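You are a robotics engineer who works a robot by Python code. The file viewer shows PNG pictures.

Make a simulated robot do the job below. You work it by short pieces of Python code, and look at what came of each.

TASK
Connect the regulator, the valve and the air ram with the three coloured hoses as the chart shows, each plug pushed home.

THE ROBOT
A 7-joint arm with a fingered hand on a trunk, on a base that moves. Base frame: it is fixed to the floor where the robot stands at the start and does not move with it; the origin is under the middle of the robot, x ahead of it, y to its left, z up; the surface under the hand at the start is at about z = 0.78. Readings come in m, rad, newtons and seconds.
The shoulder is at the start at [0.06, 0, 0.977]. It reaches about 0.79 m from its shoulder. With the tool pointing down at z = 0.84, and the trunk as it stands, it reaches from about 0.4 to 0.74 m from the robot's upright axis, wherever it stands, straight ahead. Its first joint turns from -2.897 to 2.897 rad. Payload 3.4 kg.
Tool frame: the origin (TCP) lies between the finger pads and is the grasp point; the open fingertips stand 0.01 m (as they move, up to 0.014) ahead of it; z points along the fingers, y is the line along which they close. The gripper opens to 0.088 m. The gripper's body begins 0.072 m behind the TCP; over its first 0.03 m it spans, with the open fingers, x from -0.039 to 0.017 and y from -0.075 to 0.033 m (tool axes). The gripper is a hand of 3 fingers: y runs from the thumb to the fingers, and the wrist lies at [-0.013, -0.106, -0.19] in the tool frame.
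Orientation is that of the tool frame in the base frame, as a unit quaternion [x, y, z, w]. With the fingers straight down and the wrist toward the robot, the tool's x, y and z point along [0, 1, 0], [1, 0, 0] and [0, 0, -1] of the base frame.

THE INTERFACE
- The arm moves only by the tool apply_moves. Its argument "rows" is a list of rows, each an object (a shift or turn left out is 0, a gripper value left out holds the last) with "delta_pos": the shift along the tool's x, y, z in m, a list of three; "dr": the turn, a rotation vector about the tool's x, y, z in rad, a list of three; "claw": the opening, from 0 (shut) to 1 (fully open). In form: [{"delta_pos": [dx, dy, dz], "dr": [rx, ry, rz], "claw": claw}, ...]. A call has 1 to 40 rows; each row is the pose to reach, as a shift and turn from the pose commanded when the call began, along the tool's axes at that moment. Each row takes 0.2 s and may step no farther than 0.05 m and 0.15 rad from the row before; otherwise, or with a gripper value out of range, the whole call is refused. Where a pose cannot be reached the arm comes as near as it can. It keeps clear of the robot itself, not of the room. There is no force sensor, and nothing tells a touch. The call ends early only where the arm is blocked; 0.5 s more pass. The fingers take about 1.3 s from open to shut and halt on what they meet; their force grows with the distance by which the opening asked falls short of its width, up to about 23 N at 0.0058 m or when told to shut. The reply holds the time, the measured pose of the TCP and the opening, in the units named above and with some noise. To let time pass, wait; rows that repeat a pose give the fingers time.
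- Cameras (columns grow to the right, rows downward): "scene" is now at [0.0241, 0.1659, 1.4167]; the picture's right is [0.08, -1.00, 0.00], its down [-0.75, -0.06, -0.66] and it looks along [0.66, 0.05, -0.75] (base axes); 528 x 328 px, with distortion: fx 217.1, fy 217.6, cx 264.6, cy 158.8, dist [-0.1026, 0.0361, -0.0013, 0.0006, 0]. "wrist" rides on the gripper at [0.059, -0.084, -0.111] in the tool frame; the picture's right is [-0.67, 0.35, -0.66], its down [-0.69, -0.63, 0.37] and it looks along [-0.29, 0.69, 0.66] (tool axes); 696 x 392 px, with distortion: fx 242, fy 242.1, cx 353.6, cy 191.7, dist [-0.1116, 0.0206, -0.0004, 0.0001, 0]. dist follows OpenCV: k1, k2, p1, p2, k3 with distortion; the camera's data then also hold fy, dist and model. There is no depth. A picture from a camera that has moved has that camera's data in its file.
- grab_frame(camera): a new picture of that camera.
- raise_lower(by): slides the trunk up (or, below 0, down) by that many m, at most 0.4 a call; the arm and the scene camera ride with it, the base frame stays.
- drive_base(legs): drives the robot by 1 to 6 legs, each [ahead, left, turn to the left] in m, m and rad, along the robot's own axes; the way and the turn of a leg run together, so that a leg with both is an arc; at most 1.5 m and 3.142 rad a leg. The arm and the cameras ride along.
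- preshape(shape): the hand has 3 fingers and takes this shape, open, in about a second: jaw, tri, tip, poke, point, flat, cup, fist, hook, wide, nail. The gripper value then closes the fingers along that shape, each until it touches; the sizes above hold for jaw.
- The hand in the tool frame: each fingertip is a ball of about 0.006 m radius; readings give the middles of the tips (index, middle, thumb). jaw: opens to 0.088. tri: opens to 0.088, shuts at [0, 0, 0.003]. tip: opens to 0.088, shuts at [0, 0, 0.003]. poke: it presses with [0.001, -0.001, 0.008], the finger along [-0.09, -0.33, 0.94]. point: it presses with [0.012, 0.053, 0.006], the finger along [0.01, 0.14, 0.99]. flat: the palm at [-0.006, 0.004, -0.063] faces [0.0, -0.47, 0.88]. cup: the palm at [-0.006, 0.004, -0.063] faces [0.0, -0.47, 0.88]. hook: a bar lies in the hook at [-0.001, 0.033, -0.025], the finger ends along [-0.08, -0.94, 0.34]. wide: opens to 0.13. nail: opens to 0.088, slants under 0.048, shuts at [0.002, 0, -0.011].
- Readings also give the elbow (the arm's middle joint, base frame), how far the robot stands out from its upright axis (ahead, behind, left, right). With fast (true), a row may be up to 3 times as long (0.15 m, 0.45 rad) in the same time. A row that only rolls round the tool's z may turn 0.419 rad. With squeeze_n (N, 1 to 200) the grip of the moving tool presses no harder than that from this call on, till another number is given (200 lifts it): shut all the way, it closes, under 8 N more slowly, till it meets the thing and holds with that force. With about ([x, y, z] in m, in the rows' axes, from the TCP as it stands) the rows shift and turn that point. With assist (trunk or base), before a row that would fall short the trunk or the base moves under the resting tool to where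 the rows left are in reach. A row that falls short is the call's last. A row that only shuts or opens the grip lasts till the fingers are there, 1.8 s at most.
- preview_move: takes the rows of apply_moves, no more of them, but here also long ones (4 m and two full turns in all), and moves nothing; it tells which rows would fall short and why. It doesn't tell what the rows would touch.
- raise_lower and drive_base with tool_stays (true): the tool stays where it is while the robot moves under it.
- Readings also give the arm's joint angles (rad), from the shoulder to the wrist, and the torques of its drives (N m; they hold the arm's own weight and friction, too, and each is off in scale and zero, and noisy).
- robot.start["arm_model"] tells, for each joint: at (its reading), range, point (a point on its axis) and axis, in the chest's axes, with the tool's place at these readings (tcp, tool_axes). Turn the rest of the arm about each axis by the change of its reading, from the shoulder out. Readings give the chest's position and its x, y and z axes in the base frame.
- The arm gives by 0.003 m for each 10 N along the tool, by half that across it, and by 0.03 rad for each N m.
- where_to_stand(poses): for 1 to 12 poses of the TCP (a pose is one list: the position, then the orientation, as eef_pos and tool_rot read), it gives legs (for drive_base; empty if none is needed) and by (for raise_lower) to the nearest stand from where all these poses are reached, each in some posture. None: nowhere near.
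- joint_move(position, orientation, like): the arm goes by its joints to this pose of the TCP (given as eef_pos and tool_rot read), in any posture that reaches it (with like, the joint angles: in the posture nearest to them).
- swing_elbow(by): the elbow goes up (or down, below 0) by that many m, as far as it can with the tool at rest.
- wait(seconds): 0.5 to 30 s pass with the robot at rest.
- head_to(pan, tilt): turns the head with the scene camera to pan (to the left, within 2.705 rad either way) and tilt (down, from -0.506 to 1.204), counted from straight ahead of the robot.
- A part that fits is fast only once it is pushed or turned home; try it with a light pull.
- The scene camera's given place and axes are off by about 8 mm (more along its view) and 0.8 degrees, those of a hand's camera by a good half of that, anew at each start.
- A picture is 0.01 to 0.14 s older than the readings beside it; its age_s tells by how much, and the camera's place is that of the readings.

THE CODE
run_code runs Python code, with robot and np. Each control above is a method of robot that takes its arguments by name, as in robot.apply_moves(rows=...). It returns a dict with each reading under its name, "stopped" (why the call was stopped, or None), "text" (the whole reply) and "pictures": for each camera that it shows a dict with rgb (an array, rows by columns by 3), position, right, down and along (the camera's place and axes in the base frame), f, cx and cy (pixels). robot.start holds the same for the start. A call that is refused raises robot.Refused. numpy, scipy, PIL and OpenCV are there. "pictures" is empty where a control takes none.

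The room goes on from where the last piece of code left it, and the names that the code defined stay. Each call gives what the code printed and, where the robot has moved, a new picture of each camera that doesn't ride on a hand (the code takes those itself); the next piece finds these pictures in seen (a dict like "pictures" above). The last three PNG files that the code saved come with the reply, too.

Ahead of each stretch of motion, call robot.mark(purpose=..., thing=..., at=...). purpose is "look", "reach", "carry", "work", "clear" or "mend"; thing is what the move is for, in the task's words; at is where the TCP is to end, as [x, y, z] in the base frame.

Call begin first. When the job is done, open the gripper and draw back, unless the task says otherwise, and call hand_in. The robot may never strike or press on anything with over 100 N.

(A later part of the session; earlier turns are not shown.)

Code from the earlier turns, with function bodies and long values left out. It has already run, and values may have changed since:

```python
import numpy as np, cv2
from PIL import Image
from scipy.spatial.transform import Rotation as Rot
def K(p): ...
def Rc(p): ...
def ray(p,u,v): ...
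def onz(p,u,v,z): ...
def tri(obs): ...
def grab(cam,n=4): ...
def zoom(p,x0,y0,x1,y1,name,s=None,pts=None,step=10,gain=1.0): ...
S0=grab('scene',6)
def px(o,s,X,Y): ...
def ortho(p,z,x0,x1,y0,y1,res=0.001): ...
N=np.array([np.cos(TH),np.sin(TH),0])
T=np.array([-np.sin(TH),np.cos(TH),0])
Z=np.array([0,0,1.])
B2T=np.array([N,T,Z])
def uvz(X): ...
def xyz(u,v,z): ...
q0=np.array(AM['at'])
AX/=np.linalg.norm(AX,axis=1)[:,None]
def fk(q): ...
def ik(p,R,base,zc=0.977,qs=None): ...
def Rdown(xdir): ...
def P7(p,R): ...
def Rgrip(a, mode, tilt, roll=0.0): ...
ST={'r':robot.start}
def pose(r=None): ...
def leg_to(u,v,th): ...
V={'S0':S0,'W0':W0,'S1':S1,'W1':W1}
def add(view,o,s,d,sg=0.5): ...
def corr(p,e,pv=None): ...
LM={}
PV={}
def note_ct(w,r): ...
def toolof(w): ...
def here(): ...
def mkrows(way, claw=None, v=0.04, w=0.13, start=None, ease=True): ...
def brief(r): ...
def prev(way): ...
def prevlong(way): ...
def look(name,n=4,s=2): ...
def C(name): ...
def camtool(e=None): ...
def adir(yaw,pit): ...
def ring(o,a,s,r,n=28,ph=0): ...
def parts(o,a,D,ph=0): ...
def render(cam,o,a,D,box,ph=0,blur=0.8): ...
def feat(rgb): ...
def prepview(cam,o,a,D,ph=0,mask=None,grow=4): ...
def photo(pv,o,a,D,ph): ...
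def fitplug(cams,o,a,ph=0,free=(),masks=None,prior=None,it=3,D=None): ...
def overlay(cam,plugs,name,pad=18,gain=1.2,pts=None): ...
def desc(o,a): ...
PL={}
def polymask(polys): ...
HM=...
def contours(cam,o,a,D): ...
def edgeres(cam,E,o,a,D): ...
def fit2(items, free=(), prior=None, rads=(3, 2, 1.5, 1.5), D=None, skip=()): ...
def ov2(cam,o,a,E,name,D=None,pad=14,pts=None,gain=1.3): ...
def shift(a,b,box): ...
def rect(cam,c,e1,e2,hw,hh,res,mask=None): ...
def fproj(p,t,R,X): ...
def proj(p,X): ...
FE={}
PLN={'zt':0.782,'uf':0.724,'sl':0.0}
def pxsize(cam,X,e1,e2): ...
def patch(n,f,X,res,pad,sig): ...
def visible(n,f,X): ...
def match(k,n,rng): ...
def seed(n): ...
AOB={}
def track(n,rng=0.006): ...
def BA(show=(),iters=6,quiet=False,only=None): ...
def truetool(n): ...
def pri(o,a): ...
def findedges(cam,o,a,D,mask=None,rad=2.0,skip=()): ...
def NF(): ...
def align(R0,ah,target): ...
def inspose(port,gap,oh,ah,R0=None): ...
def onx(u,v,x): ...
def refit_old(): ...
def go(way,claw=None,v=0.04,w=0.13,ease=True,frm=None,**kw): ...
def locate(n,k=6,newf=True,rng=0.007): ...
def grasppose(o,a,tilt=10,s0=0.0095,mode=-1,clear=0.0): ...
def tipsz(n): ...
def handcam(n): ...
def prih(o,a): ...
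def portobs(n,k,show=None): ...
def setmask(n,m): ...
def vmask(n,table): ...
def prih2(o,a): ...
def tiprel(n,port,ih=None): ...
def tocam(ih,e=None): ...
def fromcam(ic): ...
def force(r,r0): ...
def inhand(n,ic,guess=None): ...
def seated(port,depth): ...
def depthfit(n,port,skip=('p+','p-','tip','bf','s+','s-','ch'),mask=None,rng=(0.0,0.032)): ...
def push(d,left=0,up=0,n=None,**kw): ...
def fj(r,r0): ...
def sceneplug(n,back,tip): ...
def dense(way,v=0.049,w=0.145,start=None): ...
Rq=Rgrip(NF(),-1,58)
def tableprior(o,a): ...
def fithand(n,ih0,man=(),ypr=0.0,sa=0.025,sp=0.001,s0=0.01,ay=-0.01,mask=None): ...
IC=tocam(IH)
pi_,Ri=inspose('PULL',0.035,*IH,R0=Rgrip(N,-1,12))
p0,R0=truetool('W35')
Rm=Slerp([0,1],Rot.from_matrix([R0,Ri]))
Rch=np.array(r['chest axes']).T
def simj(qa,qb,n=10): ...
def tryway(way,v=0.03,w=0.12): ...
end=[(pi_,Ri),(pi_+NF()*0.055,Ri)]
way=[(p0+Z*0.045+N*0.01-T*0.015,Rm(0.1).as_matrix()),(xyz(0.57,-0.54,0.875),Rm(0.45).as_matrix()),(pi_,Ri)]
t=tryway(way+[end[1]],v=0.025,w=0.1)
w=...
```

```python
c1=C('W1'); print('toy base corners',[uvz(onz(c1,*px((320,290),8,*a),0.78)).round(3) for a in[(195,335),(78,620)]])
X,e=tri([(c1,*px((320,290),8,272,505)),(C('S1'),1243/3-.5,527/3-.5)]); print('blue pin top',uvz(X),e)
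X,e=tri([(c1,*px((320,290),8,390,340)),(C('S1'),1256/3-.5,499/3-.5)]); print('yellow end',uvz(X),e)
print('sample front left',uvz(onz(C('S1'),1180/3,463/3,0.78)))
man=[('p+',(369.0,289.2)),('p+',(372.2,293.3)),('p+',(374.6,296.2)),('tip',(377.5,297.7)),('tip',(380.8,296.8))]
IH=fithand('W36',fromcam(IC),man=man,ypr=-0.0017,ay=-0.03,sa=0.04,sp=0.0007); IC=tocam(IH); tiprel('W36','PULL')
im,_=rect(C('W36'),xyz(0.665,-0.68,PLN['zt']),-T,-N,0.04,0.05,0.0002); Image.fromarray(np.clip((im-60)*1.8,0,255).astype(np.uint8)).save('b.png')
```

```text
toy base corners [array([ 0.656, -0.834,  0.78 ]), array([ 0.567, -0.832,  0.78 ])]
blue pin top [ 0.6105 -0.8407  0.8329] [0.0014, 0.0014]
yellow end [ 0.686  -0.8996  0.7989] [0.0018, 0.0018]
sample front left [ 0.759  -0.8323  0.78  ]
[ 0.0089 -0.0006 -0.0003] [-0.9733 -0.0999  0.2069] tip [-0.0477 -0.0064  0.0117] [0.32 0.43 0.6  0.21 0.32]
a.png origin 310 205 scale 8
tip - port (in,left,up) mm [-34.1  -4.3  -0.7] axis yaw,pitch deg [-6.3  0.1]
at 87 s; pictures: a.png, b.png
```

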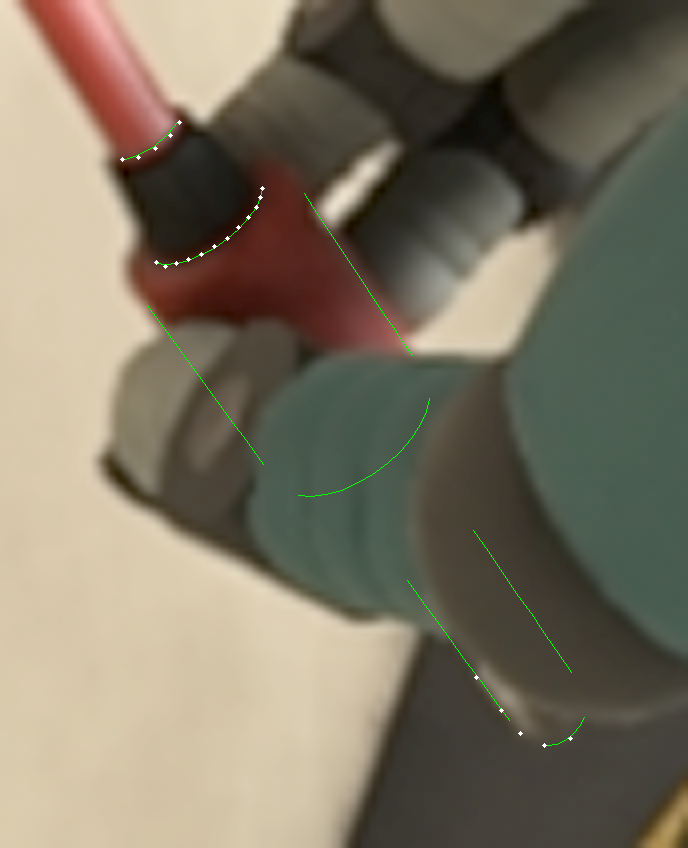

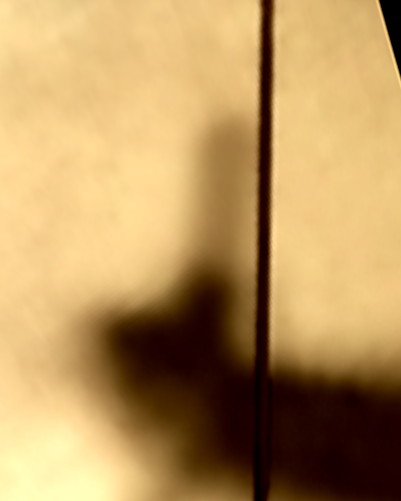

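```python
p0,R0=truetool('W36'); pi_,Ri=inspose('PULL',0.006,*IH,R0=R0)
prevlong([(pi_,Ri),(pi_+NF()*0.026,Ri)])
robot.mark(purpose='work',thing='second red hose plug into ram port PULL',at=list(map(float,pi_+NF()*0.034)))
r=go([(pi_,Ri)],v=0.009,w=0.04,frm='W36')
w=locate('W37',k=8,newf=False); portobs('W37','PULL'); BA(quiet=True); IH=fromcam(IC); tiprel('W37','PULL')
zoom(w,362,275,402,310,'b.png',s=24,step=5,gain=1.5,pts=proj(C('W37'),[LM['PULL']]))
ov2(handcam('W37'),*IH,[],'a.png',gain=1.6)
```

```text
would fall short: row 2 (row 2: the arm is stretched; short by 0.004 m and 0.0 rad; no clear posture reaches the last pose from here; it does with the base 0.1 m ahead and 0.0 to the left; it does with the tool turned by [-0.07, -0.244, -0.035] rad about the base axes; with assist the robot looks for a place from which the rows are in reach)
fingertips at the last pose, as now bent (base frame): [[0.89, -0.296, 0.827], [0.902, -0.29, 0.831], [0.905, -0.314, 0.83]]
t 88.2 stopped None gap 0.0098 q [0.801, 1.258, 1.018, 0.766, -0.276, 1.464, -1.965] tq [0.01, -14.32, 3.55, -2.88, 0.48, 0.08, 0.02]
4 rows; tips [[0.0048, 0.0101, 0.0033], [-0.0091, 0.0092, 0.0025], [0.001, -0.0128, 0.0021]]
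W [ -0.   -2.4   5.1 -10.9  10.    7.4] [0.3 0.2 0.3 1.3 0.8 0.9] planes [0.7802 0.7262 0.0119] [0.0004 0.0003 0.0018] fing [ 0.3 -0.1 -0.4  0.1 -0.2  0.6 -0.2  0.6  0.8  1.6]
W37 18 med 0.10 [ 0.2 -0.5  0.5  0.3 -0.5 -0.9]
true tool [ 0.6698 -0.6446  0.8312] err mm [ 1.9  0.7 -0.7] deg [0.09 0.35 0.04]
tip - port (in,left,up) mm [-4.1  0.8 -0.9] axis yaw,pitch deg [ 0.  -0.4]
b.png origin 362 275 scale 24
a.png origin 310 205 scale 8
at 88 s; pictures: scene, b.png, a.png
```

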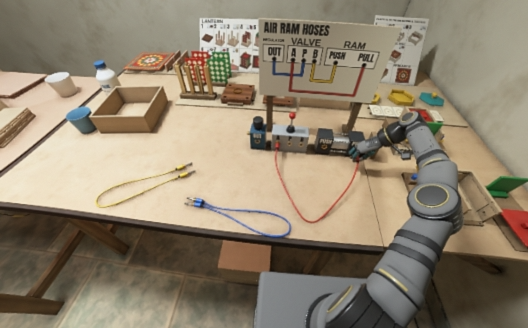

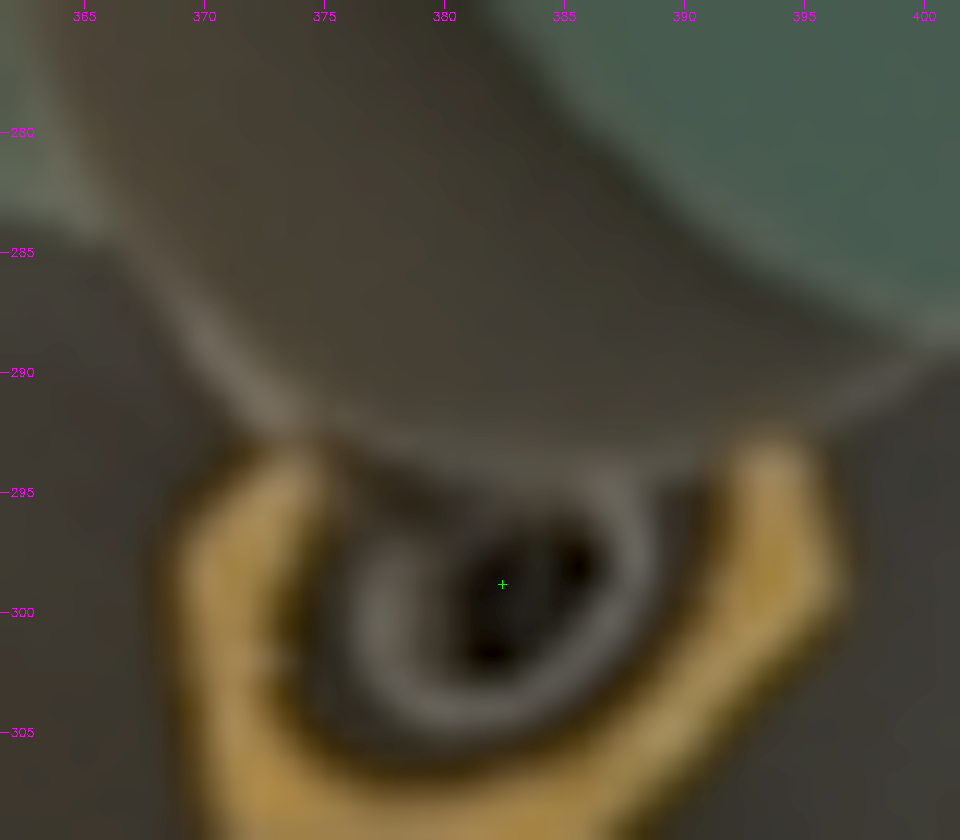

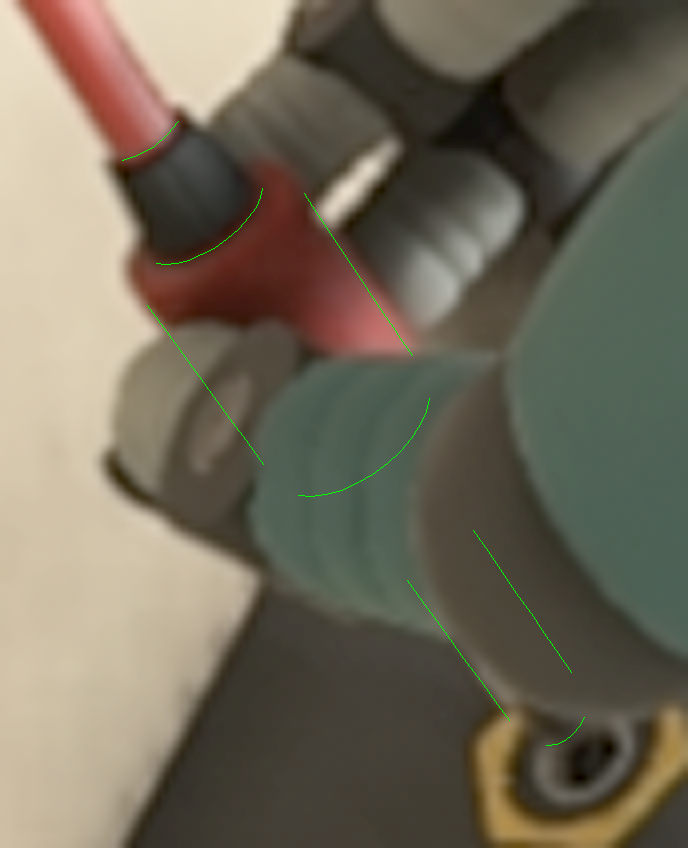

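```python
rb=ST['r']; p0,R0=truetool('W37')
def ins(port,depth,R0,roll=0): return inspose(port,-depth,*IH,R0=Rot.from_rotvec(NF()*np.radians(roll)).as_matrix()@R0)
way=[ins('PULL',-0.002,R0),ins('PULL',0.006,R0),ins('PULL',0.0185,R0,-6)]
t=robot.preview_move(rows=mkrows(way,v=0.005,w=0.04,start=(p0,R0),ease=False))['text']; print(t)
if t.startswith('every'):
    r=go(way,v=0.005,w=0.04,frm='W37',ease=False); force(r,rb); fj(r,rb)
    w=locate('W38',k=4,newf=False); depthfit('W38','PULL')
    ov2(C('W38'),*ST['fit'],ST['E'],'a.png',gain=1.6,pad=25)
```

```text
every row is in reach
fingertips at the last pose, as now bent (base frame): [[0.887, -0.297, 0.827], [0.899, -0.291, 0.831], [0.901, -0.315, 0.832]]
t 89.9 stopped None gap 0.0092 q [0.644, 1.295, 0.96, 0.548, -0.339, 1.524, -1.965] tq [-0.61, -16.45, 3.29, -3.97, 0.61, -1.34, -0.12]
5 rows; tips [[0.0057, 0.0108, 0.004], [-0.0091, 0.0092, 0.0025], [0.0018, -0.0121, 0.0029]]
force by the tool (in,left,up) N [ 6.4 -0.9  0.2] dtq [-0.62 -2.13 -0.26 -1.09  0.13 -1.42 -0.14]
axial N 7.2 levers [-0.12 -0.12  0.11 -0.12  0.04 -0.21 -0.03] each [ 5. 18. -2.  9.  3.  7.  4.]
W [ -0.   -2.5   5.1 -11.2  10.2   7.6] [0.3 0.2 0.3 1.2 0.8 0.9] planes [0.7802 0.7261 0.0123] [0.0004 0.0003 0.0018] fing [ 0.3 -0.2 -0.4  0.  -0.2  0.5 -0.2  0.6  0.9  1.6]
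W38 17 med 0.08 [ 0.4  0.   0.4  2.  -0.7 -2.8]
true tool [ 0.6905 -0.6461  0.8336] err mm [-1.9 -0.7  1.9] deg [0.05 0.01 0.19]
W38 PULL edges 12 depth mm 15.7 rear off axis mm 0.8
a.png origin 298 191 scale 6
at 90 s; pictures: scene, a.png
```

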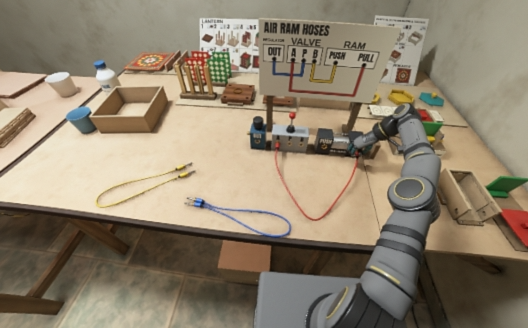

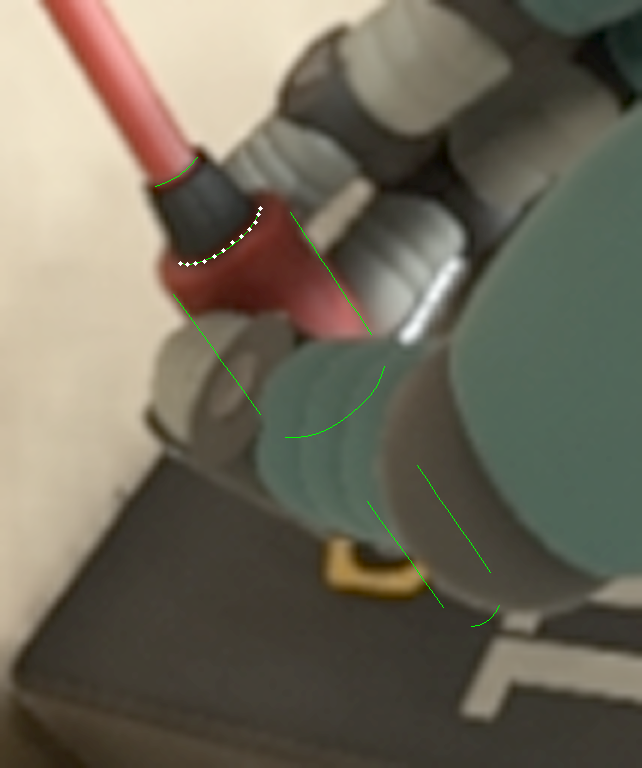

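```python
def layback(port,depth,start,roll=0,claw=0.3,s0=0.005):
    o_,a_=seated(port,depth); Rp=Rgrip(NF(),-1,58,roll); pp=o_+a_*s0-Rp[:,2]*0.003-Z*0.0008
    rows=mkrows([(pp,Rp)],claw=claw,w=0.12,start=start)
    t=robot.preview_move(rows=rows)['text']; print(t.split('\n')[0])
    if not t.startswith('every'): return
    r=robot.apply_moves(rows=[{'claw':claw}]+rows); ST['r']=r; brief(r); ST['tgt']=(pp,Rp); return r
rb=layback('PULL',0.016,way[-1])
w=locate('W39',k=6); depthfit('W39','PULL',skip=('p+','p-','tip'),mask=HM)
zoom(w,0,0,696,392,'a.png',s=2,step=50,gain=1.3)
ov2(C('W39'),*ST['fit'],ST['E'],'b.png',gain=1.6,pad=25)
```

```text
every row is in reach
t 93.0 stopped None gap 0.0266 q [1.428, 1.384, 1.323, 1.623, -0.25, 0.562, -2.552] tq [0.76, -10.32, 6.7, -0.82, 0.43, -0.07, 0.06]
W [ -0.   -2.5   5.1 -11.3  10.3   7.6] [0.3 0.2 0.3 1.2 0.8 0.9] planes [0.7802 0.7261 0.0124] [0.0004 0.0003 0.0017] fing [ 0.3 -0.2 -0.4  0.  -0.2  0.5 -0.2  0.5  0.9  1.6]
W39 2 med 0.11 [ 0.   0.   0.   0.8  0.4 -0.3]
true tool [ 0.6826 -0.6485  0.8331] err mm [-0.8 -1.4  2. ] deg [0.03 0.06 0.46]
W39 PULL edges 43 depth mm 15.5 rear off axis mm -0.3
a.png origin 0 0 scale 2
b.png origin 300 203 scale 8
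at 93 s; pictures: scene, a.png, b.png
```

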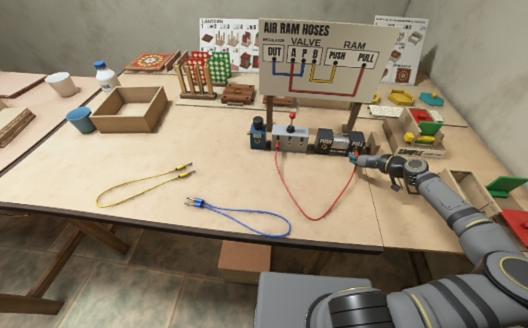

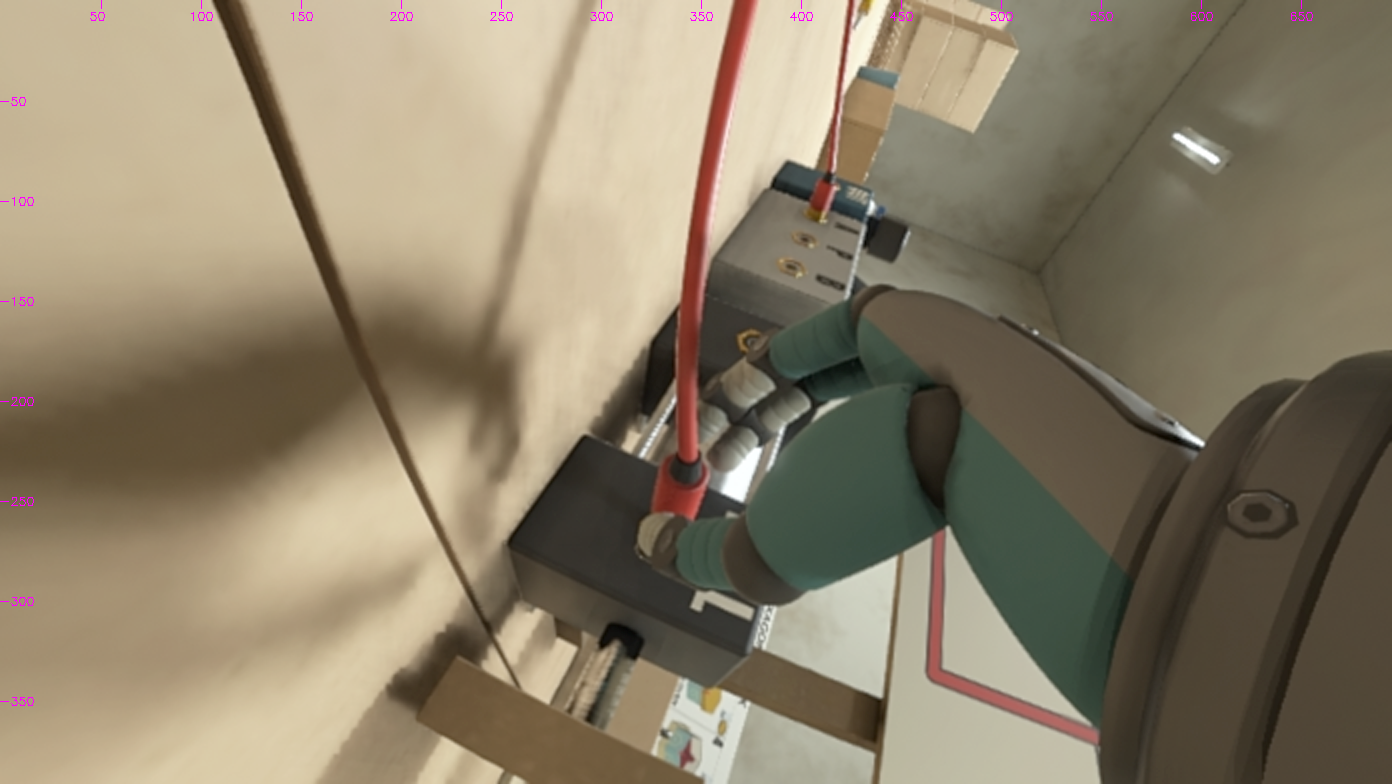

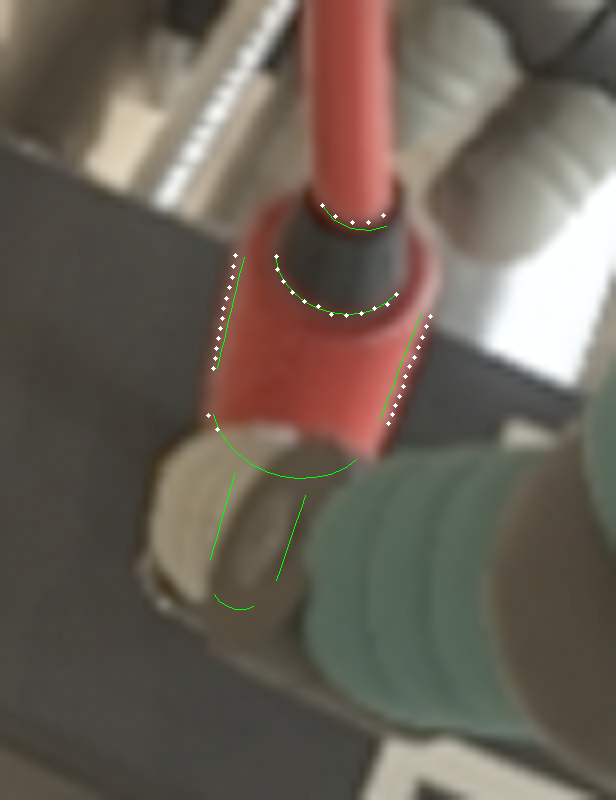

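```python
print(uvz(ST['r']['elbow']))
def press(n,port,dist=0.027):
    p,R=truetool(n); e=ST['tgt'][0]-p; e-=NF()*(e@NF())
    rows=[{'delta_pos':list(map(float,R.T@e))},{'delta_pos':list(map(float,R.T@e)),'claw':0.0}]+[{'delta_pos':list(map(float,R.T@(e+NF()*dist*(i+1)/6)))} for i in range(6)]
    print(robot.preview_move(rows=rows)['text'].split('\n')[0])
    robot.mark(purpose='work',thing='press hose plug home in port '+port,at=list(map(float,p+NF()*0.015)))
    r=robot.apply_moves(rows=rows,squeeze_n=200); ST['r']=r; brief(r); print(r['fingertips']); ST.pop('tgt',None); fj(r,rb); return r
for k,X in (('Lc1',LM['PULL']+T*0.026-Z*0.046),('Lc2',LM['PULL']-T*0.026-Z*0.046),('Lc3',LM['PULL']-T*0.026+Z*0.036)):
    f=dict(plane='f',e1=-T,e2=-Z,hw=0.007,hh=0.007); a=visible('W39',f,X); print(k,a)
    if a: LM[k]=X; FE[k]=dict(f,ref='W39',uv=proj(C('W39'),X),px=a); AOB[('W39',k)]=(*FE[k]['uv'],0.2)
r=press('W39','PULL')
w=locate('W40',k=4,newf=False); print(uvz(truetool('W40')[0]))
depthfit('W40','PULL',skip=('p+','p-','tip','bf','s+','s-','cb'))
ov2(C('W40'),*ST['fit'],ST['E'],'b.png',gain=1.6,pad=25)
```

```text
[ 0.2195 -0.7674  1.0173]
Lc1 (np.float64(0.0008048440813219818), np.float64(0.001006264828464184))
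Lc2 (np.float64(0.0006448591016406397), np.float64(0.000751263427293968))
Lc3 (np.float64(0.000615773136261934), np.float64(0.0006834808232982532))
every row is in reach
t 95.6 stopped None gap 0.0088 q [1.333, 1.417, 1.309, 1.508, -0.257, 0.586, -2.552] tq [-0.8, -15.9, 16.19, -5.79, 1.77, -3.71, -0.48]
[[0.0042, 0.0021, 0.0009], [-0.0115, 0.0075, 0.0024], [0.0083, -0.0046, -0.0004]]
axial N 37.1 levers [-0.12 -0.04  0.16 -0.15  0.01 -0.15 -0.02] each [ 13. 143.  58.  32. 137.  25.  24.]
W [ -0.   -2.5   5.  -11.5  10.3   7.7] [0.3 0.2 0.3 1.1 0.8 0.9] planes [0.7803 0.7261 0.0124] [0.0003 0.0003 0.0016] fing [ 0.2 -0.1 -0.4  0.1 -0.3  0.6 -0.3  0.6  0.8  1.6]
W40 11 med 0.23 [ 0.2  0.3 -1.   1.8  0.3 -1.3]
[ 0.7036 -0.646   0.8253]
W40 PULL edges 5 depth mm 17.9 rear off axis mm 1.6
b.png origin 315 192 scale 7
at 96 s; pictures: scene, b.png
```

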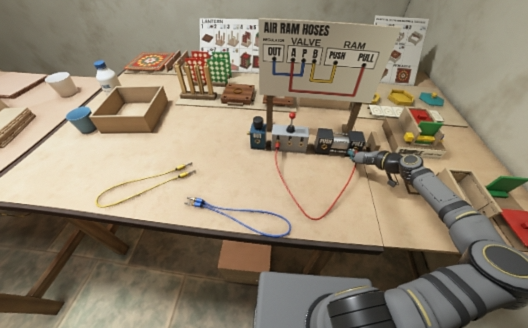

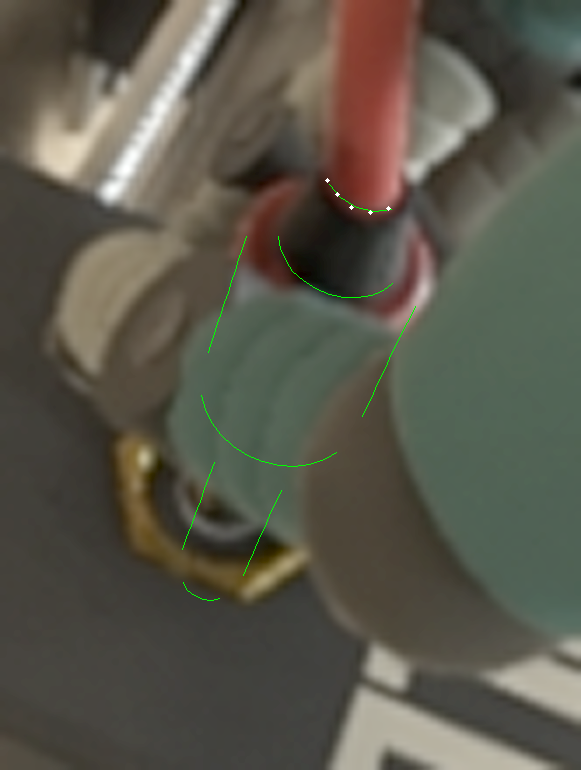

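```python
r=robot.apply_moves(rows=[{'claw':0.3}]+[{'delta_pos':list(map(float,truetool('W40')[1].T@(-NF()*0.025*(i+1)/3+Z*0.0014*(i+1)/3)))} for i in range(3)]); ST['r']=r; brief(r); rb=r
w=locate('W41',k=6,newf=False); print(uvz(truetool('W41')[0])); depthfit('W41','PULL',skip=('p+','p-','tip'),mask=HM)
ov2(C('W41'),*ST['fit'],ST['E'],'b.png',gain=1.6,pad=25)
def jac(q):
    p,R,pts=fk(np.array(q)); Rr=np.eye(3); J=[]
    for i in range(7):
        J.append(B2T@Rch@np.cross(Rr@AX[i],p-pts[i])); Rr=Rr@Rot.from_rotvec(AX[i]*(q[i]-q0[i])).as_matrix()
    return np.array(J).T
from scipy.optimize import nnls
data=[('W25','W26',(12,0,0)),('W25','W27',(19,0,0)),('W25','W28',(26,0,0)),('W25','W29',(31,0,0)),('W39','W40',(27,1.4,-2)),('W18','W20',(4,0,0)),('W18','W21',(11,0,0)),('W18','W22',(-2,0,0)),('W18','W17',(0,0,0)),('W23','W24',(-4,0,0)),('W14','W15',(19,0,0))]
A_=[];b_=[]
for a,b,c in data:
    d=uvz(truetool(b)[0]-truetool(a)[0])*1000-np.array(c); dt=np.array(V[b]['r']['joint torques'])-V[a]['r']['joint torques']
    A_.append(-jac(V[b]['r']['joint angles'])*dt*1000); b_.append(d)
CJ,rn=nnls(np.vstack(A_+[np.eye(7)*300]),np.r_[np.concatenate(b_),np.ones(7)*0.003*300]); print(CJ)
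for (a,b,c),A1,d in zip(data,A_,b_): print(b,d.round(1),(A1@CJ).round(1))
for n in('W25','W41'):
    J=jac(V[n]['r']['joint angles']); print(n,'give for 20 N push, mm',(-(J*CJ)@J.T@[20,0,0]*1000).round(1))
```

```text
t 98.1 stopped None gap 0.0263 q [1.417, 1.388, 1.323, 1.618, -0.253, 0.553, -2.545] tq [0.01, -11.0, 6.42, -1.14, 0.49, -0.04, 0.09]
W [ -0.   -2.6   4.9 -11.6  10.4   7.7] [0.3 0.2 0.3 1.1 0.7 0.8] planes [0.7804 0.726  0.0124] [0.0003 0.0003 0.0016] fing [ 0.2 -0.1 -0.5  0.1 -0.3  0.6 -0.3  0.6  0.8  1.6]
W41 9 med 0.19 [ 0.1 -0.8 -0.5  0.9  1.7 -0.5]
[ 0.6846 -0.6476  0.8321]
W41 PULL edges 35 depth mm 19.2 rear off axis mm 0.5
b.png origin 302 207 scale 8
[0.     0.     0.0012 0.0016 0.0048 0.0017 0.0033]
W26 [-8.8  1.  -0.2] [-4.4  2.3 -3.2]
W27 [-6.2  0.7  0.1] [-3.5  1.8 -2.6]
W28 [-9.3  0.9 -0.4] [-4.9  2.  -4.3]
W29 [-7.8  2.  -2.7] [-6.3  2.2 -6. ]
W40 [-5.5  1.7 -5.9] [-4.1  2.8 -7.1]
W20 [-2.4  0.5  0. ] [-2.   1.4 -0.6]
W21 [-2.9 -0.  -3.5] [-2.7  0.3 -2.2]
W22 [ 4.2 -0.9 -5.8] [ 1.3 -3.2 -2.2]
W17 [ 2.2 -0.3  2.6] [1.6 0.1 1.7]
W24 [ 2.5  0.  -1.1] [ 1.4 -1.   0.3]
W15 [-4.4 -0.2  1.9] [-3.1  1.9 -0.7]
W25 give for 20 N push, mm [-5.4  2.7 -4. ]
W41 give for 20 N push, mm [-2.1  2.6 -2.7]
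at 98 s; pictures: scene, b.png
```

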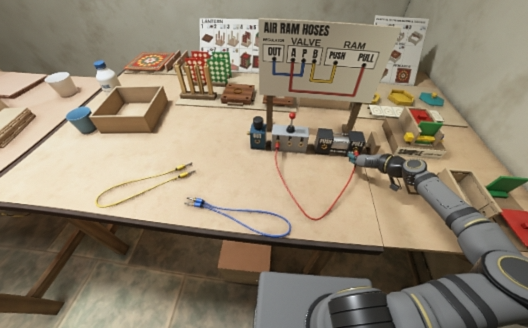

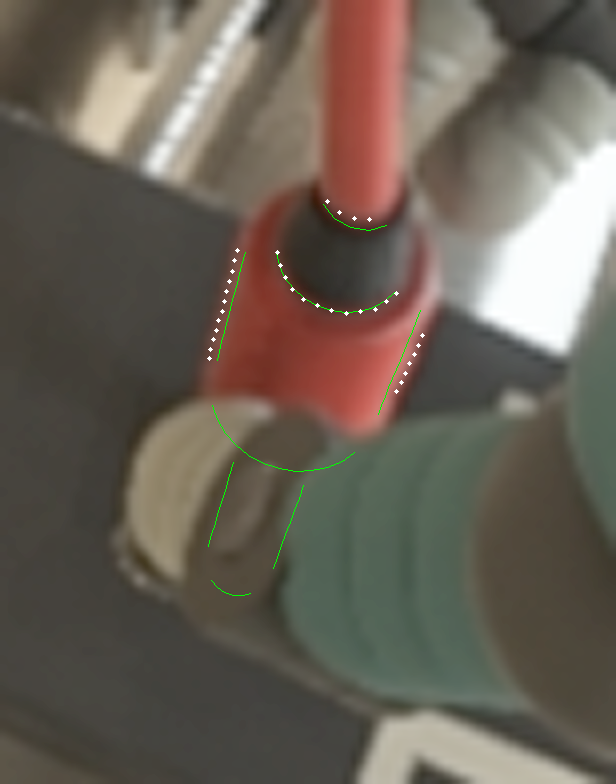

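```python
def press2(dist,up=0.0,left=0.0,close=False,n=3,sq=200):
    p,R=here(); D=R.T@(NF()*dist+Z*up+T*left)
    rows=([{'claw':0.0}] if close else [])+[{'delta_pos':list(map(float,D*(i+1)/n))} for i in range(n)]
    r=robot.apply_moves(rows=rows,squeeze_n=sq); ST['r']=r; brief(r); print(r['fingertips']); ST.pop('tgt',None); ff(r,rb); return r
def ff(r,r0):
    J=jac(r['joint angles']).T; dt=np.array(r['joint torques'])-np.array(r0['joint torques']); sg=np.array([.6,.9,.6,.4,.3,.3,.2])
    F=np.linalg.lstsq(J/sg[:,None],dt/sg,rcond=None)[0]; print('F (in,left,up)',F.round(1)); return F
for a,b in(('W25','W26'),('W25','W27'),('W25','W28'),('W25','W29'),('W39','W40')): ff(V[b]['r'],V[a]['r'])
r=press2(0.013,up=0.001,close=True)
w=locate('W42',k=4,newf=False); print(uvz(truetool('W42')[0]))
depthfit('W42','PULL',skip=('p+','p-','tip','bf','s+','s-','cb'))
ov2(C('W42'),*ST['fit'],ST['E'],'b.png',gain=1.6,pad=25)
```

```text
F (in,left,up) [15.  -1.9  0.4]
F (in,left,up) [13.  -0.   0.1]
F (in,left,up) [16.8 -0.1  2.4]
F (in,left,up) [16.7 -2.7  7.9]
F (in,left,up) [18.7 -2.1 13.9]
t 100.4 stopped None gap 0.0027 q [1.384, 1.391, 1.316, 1.576, -0.255, 0.571, -2.536] tq [-1.85, -13.65, 12.73, -3.63, 1.14, -3.12, -0.52]
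[[0.006, 0.0005, 0.0016], [-0.0079, 0.0096, 0.004], [-0.0017, -0.0102, 0.0015]]
F (in,left,up) [16.5  0.3  7.3]
W [  0.   -2.6   4.9 -11.5  10.4   7.7] [0.3 0.2 0.3 1.1 0.7 0.8] planes [0.7805 0.726  0.0123] [0.0003 0.0003 0.0016] fing [ 0.1 -0.1 -0.5  0.1 -0.4  0.7 -0.4  0.7  0.7  1.7]
W42 10 med 0.12 [-0.9 -1.2 -0.5 -0.2 -0.2  0.8]
[ 0.6902 -0.6475  0.8313]
W42 PULL edges 5 depth mm 30.0 rear off axis mm 0.9
b.png origin 303 212 scale 8
at 100 s; pictures: scene, b.png
```

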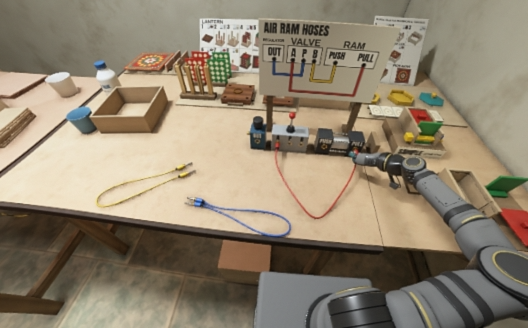

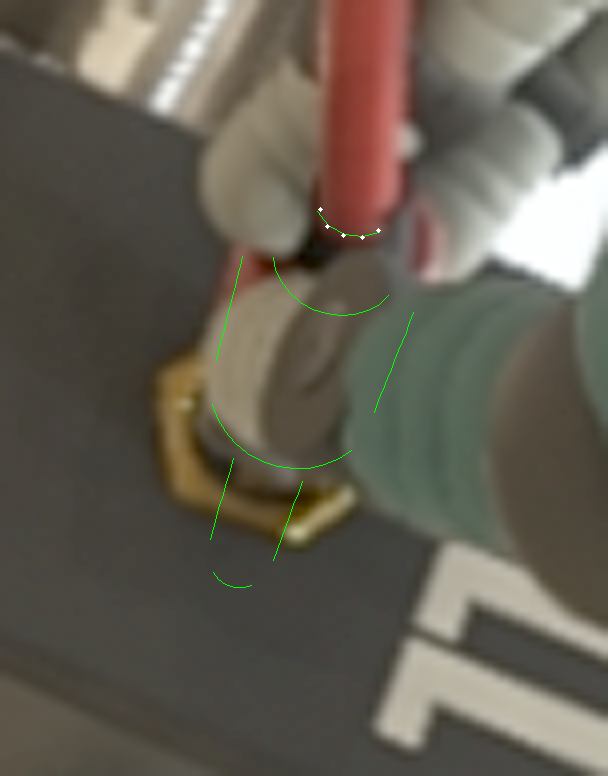

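```python
r=press2(0.004,n=2)
w=locate('W43',k=4,newf=False); print(uvz(truetool('W43')[0])); depthfit('W43','PULL',skip=('p+','p-','tip','bf','s+','s-','cb'))
p,R=here(); D=R.T@(-NF()*0.008)
robot.mark(purpose='clear',thing='red hose plug in port PULL',at=list(map(float,p-NF()*0.02+Z*0.03)))
r=robot.apply_moves(rows=[{'delta_pos':list(map(float,D)),'claw':0.34},{'delta_pos':list(map(float,D)),'claw':0.34},{'delta_pos':list(map(float,D)),'claw':0.34}],squeeze_n=12); ST['r']=r; brief(r)
w=locate('W44',k=6,newf=False); print(uvz(truetool('W44')[0])); depthfit('W44','PULL',skip=('p+','p-','tip'),mask=HM)
ov2(C('W44'),*ST['fit'],ST['E'],'b.png',gain=1.6,pad=25)
S6=grab('scene',8); V['S6']=S6; PV['S6']=PV['S1'].copy()
zoom(S6,165,160,235,220,'a.png',s=16)
```

```text
t 101.1 stopped None gap 0.0026 q [1.374, 1.391, 1.314, 1.56, -0.255, 0.576, -2.532] tq [-3.44, -13.91, 14.03, -4.8, 1.31, -3.65, -0.64]
[[0.006, 0.0005, 0.0016], [-0.0079, 0.0096, 0.004], [-0.0017, -0.0102, 0.0015]]
F (in,left,up) [23.   0.8  7.7]
W [  0.1  -2.6   4.9 -11.5  10.5   7.7] [0.3 0.2 0.3 1.1 0.7 0.8] planes [0.7805 0.726  0.0123] [0.0003 0.0003 0.0015] fing [ 0.1 -0.1 -0.6  0.1 -0.4  0.7 -0.4  0.7  0.7  1.7]
W43 9 med 0.09 [-0.2  0.  -0.1  1.3  0.1  0.7]
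[ 0.693  -0.6474  0.831 ]
W43 PULL edges 5 depth mm 32.5 rear off axis mm 1.3
t 102.5 stopped None gap 0.0303 q [1.384, 1.395, 1.319, 1.576, -0.255, 0.56, -2.539] tq [0.81, -11.29, 6.6, -0.73, 0.51, -0.05, 0.1]
W [  0.   -2.6   4.9 -11.6  10.5   7.7] [0.3 0.2 0.3 1.1 0.7 0.8] planes [0.7805 0.726  0.0123] [0.0003 0.0003 0.0015] fing [ 0.1 -0.1 -0.6  0.1 -0.4  0.7 -0.4  0.7  0.7  1.7]
W44 8 med 0.11 [ 0.1 -0.9  0.4  0.2 -0.1  0.3]
[ 0.6939 -0.6468  0.8319]
W44 PULL edges 35 depth mm 28.4 rear off axis mm 0.6
b.png origin 302 208 scale 8
a.png origin 165 160 scale 16
at 102 s; pictures: scene, b.png, a.png
```

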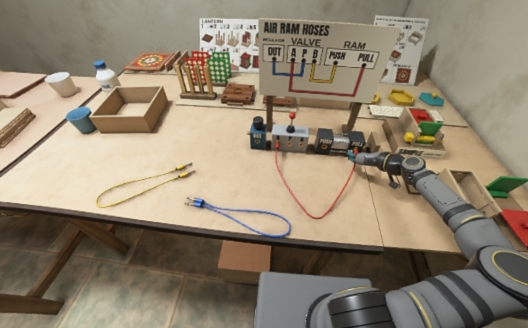

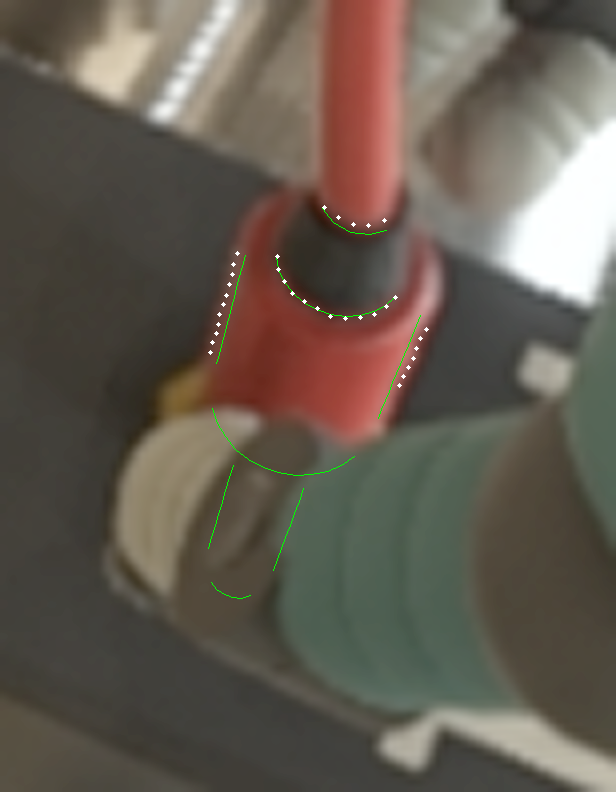

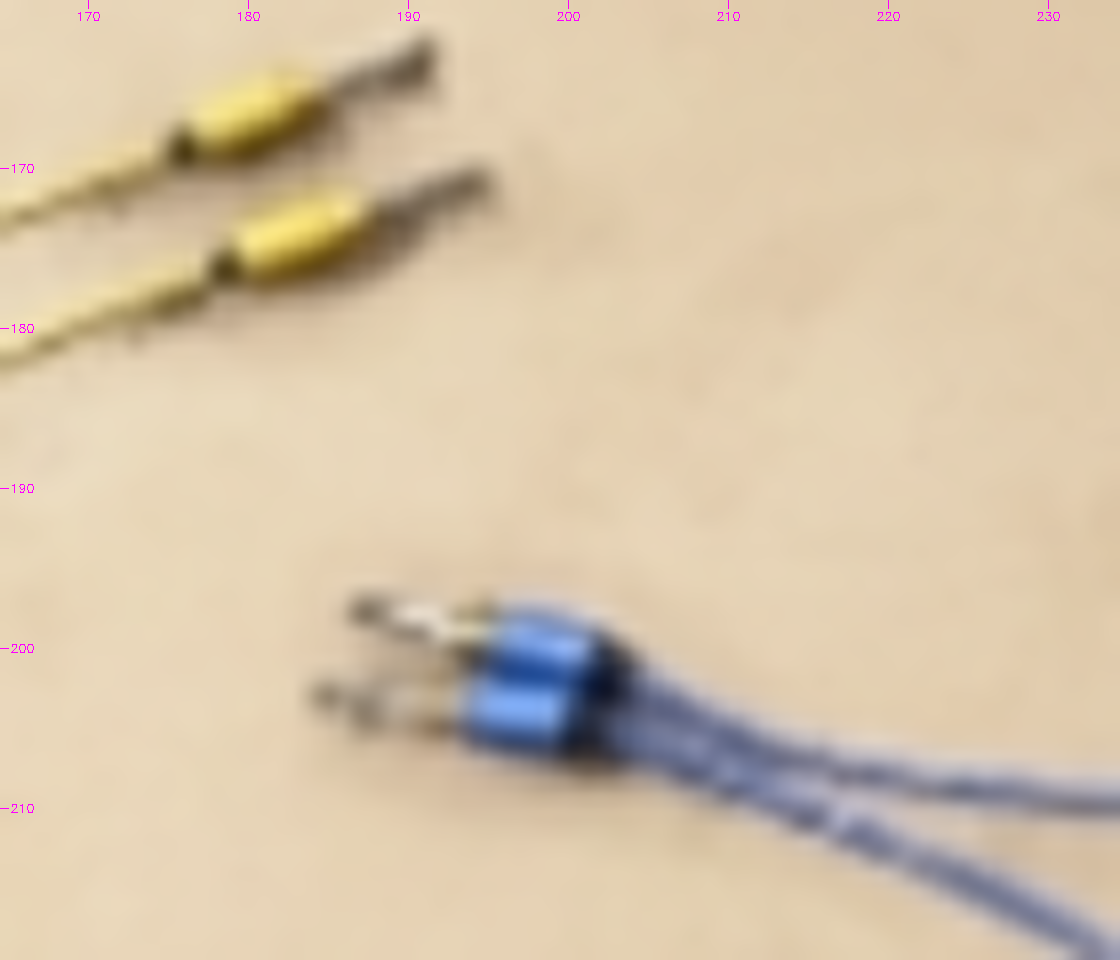

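```python
print(ST['r']['stands out'],ST['r']['robot x, y, heading'],uvz(ST['r']['chest position']))
zoom(S0,260,205,345,280,'a.png',s=10,gain=1.5); zoom(S6,205,230,290,295,'b.png',s=10,gain=1.8)
print('b1');PL['b1']=sceneplug('S6',px((165,160),16,630,668),px((165,160),16,352,608))
print('b2');PL['b2']=sceneplug('S6',px((165,160),16,608,738),px((165,160),16,312,695))
print('y1');PL['y1']=sceneplug('S6',px((165,160),16,168,155),px((165,160),16,436,52))
print('y2');PL['y2']=sceneplug('S6',px((165,160),16,210,275),px((165,160),16,492,180))
```

```text
[0.619, 0.278, 0.265, 0.318] [0.2975, -0.433, 0.429] [ 0.0919 -0.5168  0.9753]
a.png origin 260 205 scale 10
b.png origin 205 230 scale 10
b1
len 0.0651914104431492
o [ 0.466  -0.1116  0.7896] yaw 82.2 pitch -2.0
b2
len 0.06629042813857443
o [ 0.4488 -0.1109  0.7895] yaw 86.5 pitch -2.0
y1
len 0.06624444440967941
o [0.5925 0.0226 0.7895] yaw -53.4 pitch -2.0
y2
len 0.06649421774594126
o [ 0.559  -0.0007  0.7895] yaw -57.6 pitch -2.0
at 102 s; pictures: a.png, b.png
```

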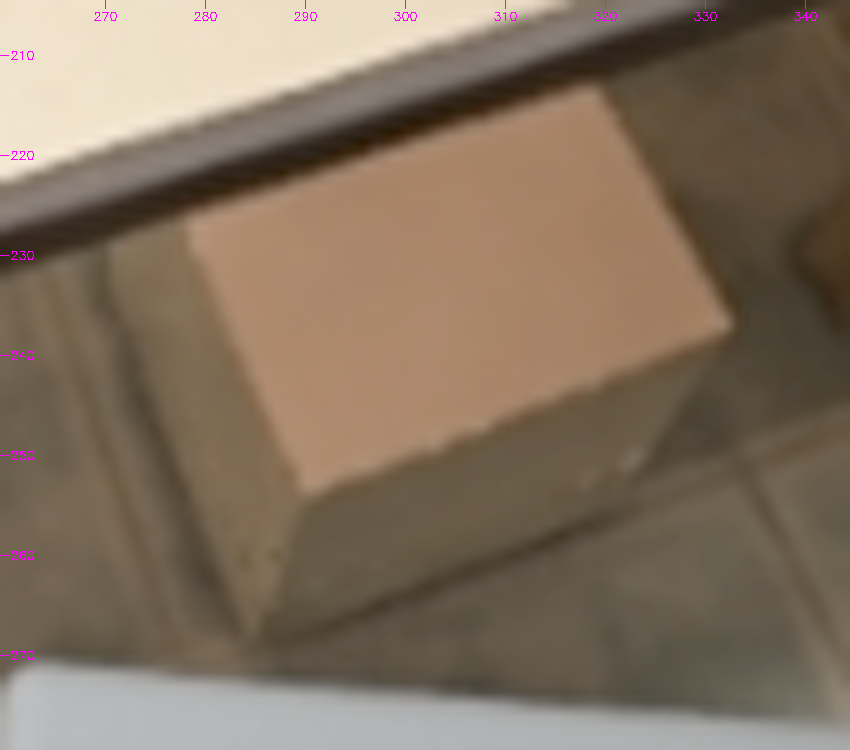

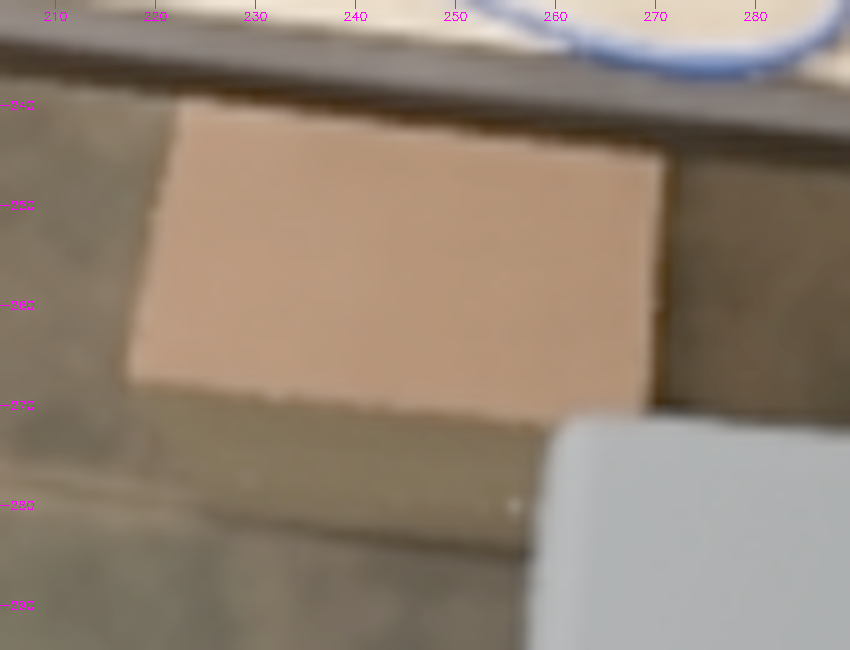

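```python
X,e=tri([(C('S0'),*px((260,205),10,305,493)),(C('S6'),*px((205,230),10,127,381))]); print('box top corner',uvz(X),e)
print('box foot',uvz(onz(C('S0'),*px((260,205),10,255,645),0)),uvz(onz(C('S6'),*px((205,230),10,500,551),0)),uvz(onz(C('S0'),*px((260,205),10,600,513),0)))
need={'b1':grasppose(*PL['b1']),'b2':grasppose(*PL['b2']),'y1':grasppose(*PL['y1']),'y2':grasppose(*PL['y2'])}
for k in('OUT','P','B','PUSH'): need[k]=(LM[k]-NF()*0.029,Rgrip(NF(),-1,12))
for vb in (-0.517,-0.45,-0.42,-0.39):
    sh=xyz(0.152,vb,0.975); print(vb,{k:round(float(np.linalg.norm(p+R@[-0.013,-0.106,-0.19]-sh)),3) for k,(p,R) in need.items()})
p,R=V['W38']['tool']; print('PULL was',np.linalg.norm(p+R@[-0.013,-0.106,-0.19]-xyz(0.152,-0.517,0.975)))
```

```text
box top corner [ 0.3783 -0.1019  0.3085] [0.0018, 0.0018]
box foot [ 0.3851 -0.1026  0.    ] [ 0.3774 -0.2732  0.    ] [ 0.3835 -0.3411  0.    ]
-0.517 {'b1': 0.564, 'b2': 0.559, 'y1': 0.598, 'y2': 0.563, 'OUT': 0.54, 'P': 0.52, 'B': 0.519, 'PUSH': 0.53}
-0.45 {'b1': 0.522, 'b2': 0.515, 'y1': 0.545, 'y2': 0.509, 'OUT': 0.526, 'P': 0.521, 'B': 0.527, 'PUSH': 0.549}
-0.42 {'b1': 0.504, 'b2': 0.497, 'y1': 0.522, 'y2': 0.485, 'OUT': 0.523, 'P': 0.525, 'B': 0.533, 'PUSH': 0.559}
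-0.39 {'b1': 0.488, 'b2': 0.48, 'y1': 0.5, 'y2': 0.463, 'OUT': 0.521, 'P': 0.53, 'B': 0.541, 'PUSH': 0.572}
PULL was 0.567732343305835
at 102 s; pictures: none, as the robot has not moved
```

```python
p0,R0=truetool('W44')
way=[(p0-NF()*0.015+Z*0.03,Rgrip(NF(),-1,48)),(xyz(0.61,-0.56,0.91),Rgrip(NF(),-1,22))]
print(tryway(way))
r=go(way,frm='W44')
w=locate('W45',k=6); 
for k in('PUSH','B','P'): portobs('W45',k)
g,Rg=grasppose(*PL['b1'])
robot.mark(purpose='reach',thing='blue hose plug',at=list(map(float,g)))
r=robot.drive_base(legs=[[-0.001,0.078,0.0]]); ST['r']=r; brief(r); print(r['text']); print(uvz(r['chest position']))
zoom(w,0,0,696,392,'a.png',s=2,step=50,gain=1.2)
```

```text
(7, 'every row is in reach')
t 104.2 stopped None gap 0.0303 q [1.286, 0.803, 1.299, 1.684, -0.086, 0.927, -1.841] tq [-0.1, -8.02, 4.53, -3.46, 0.51, -0.09, 0.04]
6 rows; tips [[0.0045, 0.0208, 0.0033], [-0.0095, 0.0202, 0.0034], [-0.0002, -0.0226, 0.0031]]
W [ -0.   -2.7   4.8 -12.4  10.7   8. ] [0.3 0.2 0.3 1.  0.7 0.8] planes [0.7805 0.7261 0.0094] [0.0003 0.0003 0.0013] fing [ 0.2 -0.1 -0.5  0.1 -0.4  0.6 -0.4  0.6  0.8  1.7]
W45 30 med 0.11 [-0.  -0.2  0.3  0.1  0.5 -1.2]
true tool [ 0.606  -0.558   0.9082] err mm [-4.   2.  -1.8] deg [-0.22 -0.36 -0.19]
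t 105.5 stopped None gap 0.0303 q [1.286, 0.805, 1.299, 1.682, -0.086, 0.929, -1.843] tq [0.27, -8.92, 4.39, -3.31, 0.5, -0.13, 0.06]
clock: 105.5
eef_pos: [0.7474, -0.1898, 0.9084]
tool_rot: [-0.201, 0.96, 0.037, 0.191]
finger_gap: 0.0303
shape: jaw
fingertips: [[0.0045, 0.0208, 0.0033], [-0.0095, 0.0202, 0.0034], [-0.0002, -0.0226, 0.0031]]
joint angles: [1.286, 0.805, 1.299, 1.682, -0.086, 0.929, -1.843]
joint torques: [0.27, -8.92, 4.39, -3.31, 0.5, -0.13, 0.06]
elbow: [0.4719, -0.4635, 1.1466]
trunk travel left (down, up): [-0.449, 0.141]
robot x, y, heading: [0.2638, -0.3654, 0.436]
stands out: [0.533, 0.277, 0.268, 0.277]
chest position: [0.2633, -0.365, 0.9765]
chest axes: [[0.9075, 0.42, 0.0003], [-0.42, 0.9075, -0.0003], [-0.0004, 0.0002, 1.0]]
head pan, tilt: [0.082, 0.852]
[ 0.0898 -0.441   0.9765]
a.png origin 0 0 scale 2
at 106 s; pictures: scene, a.png
```

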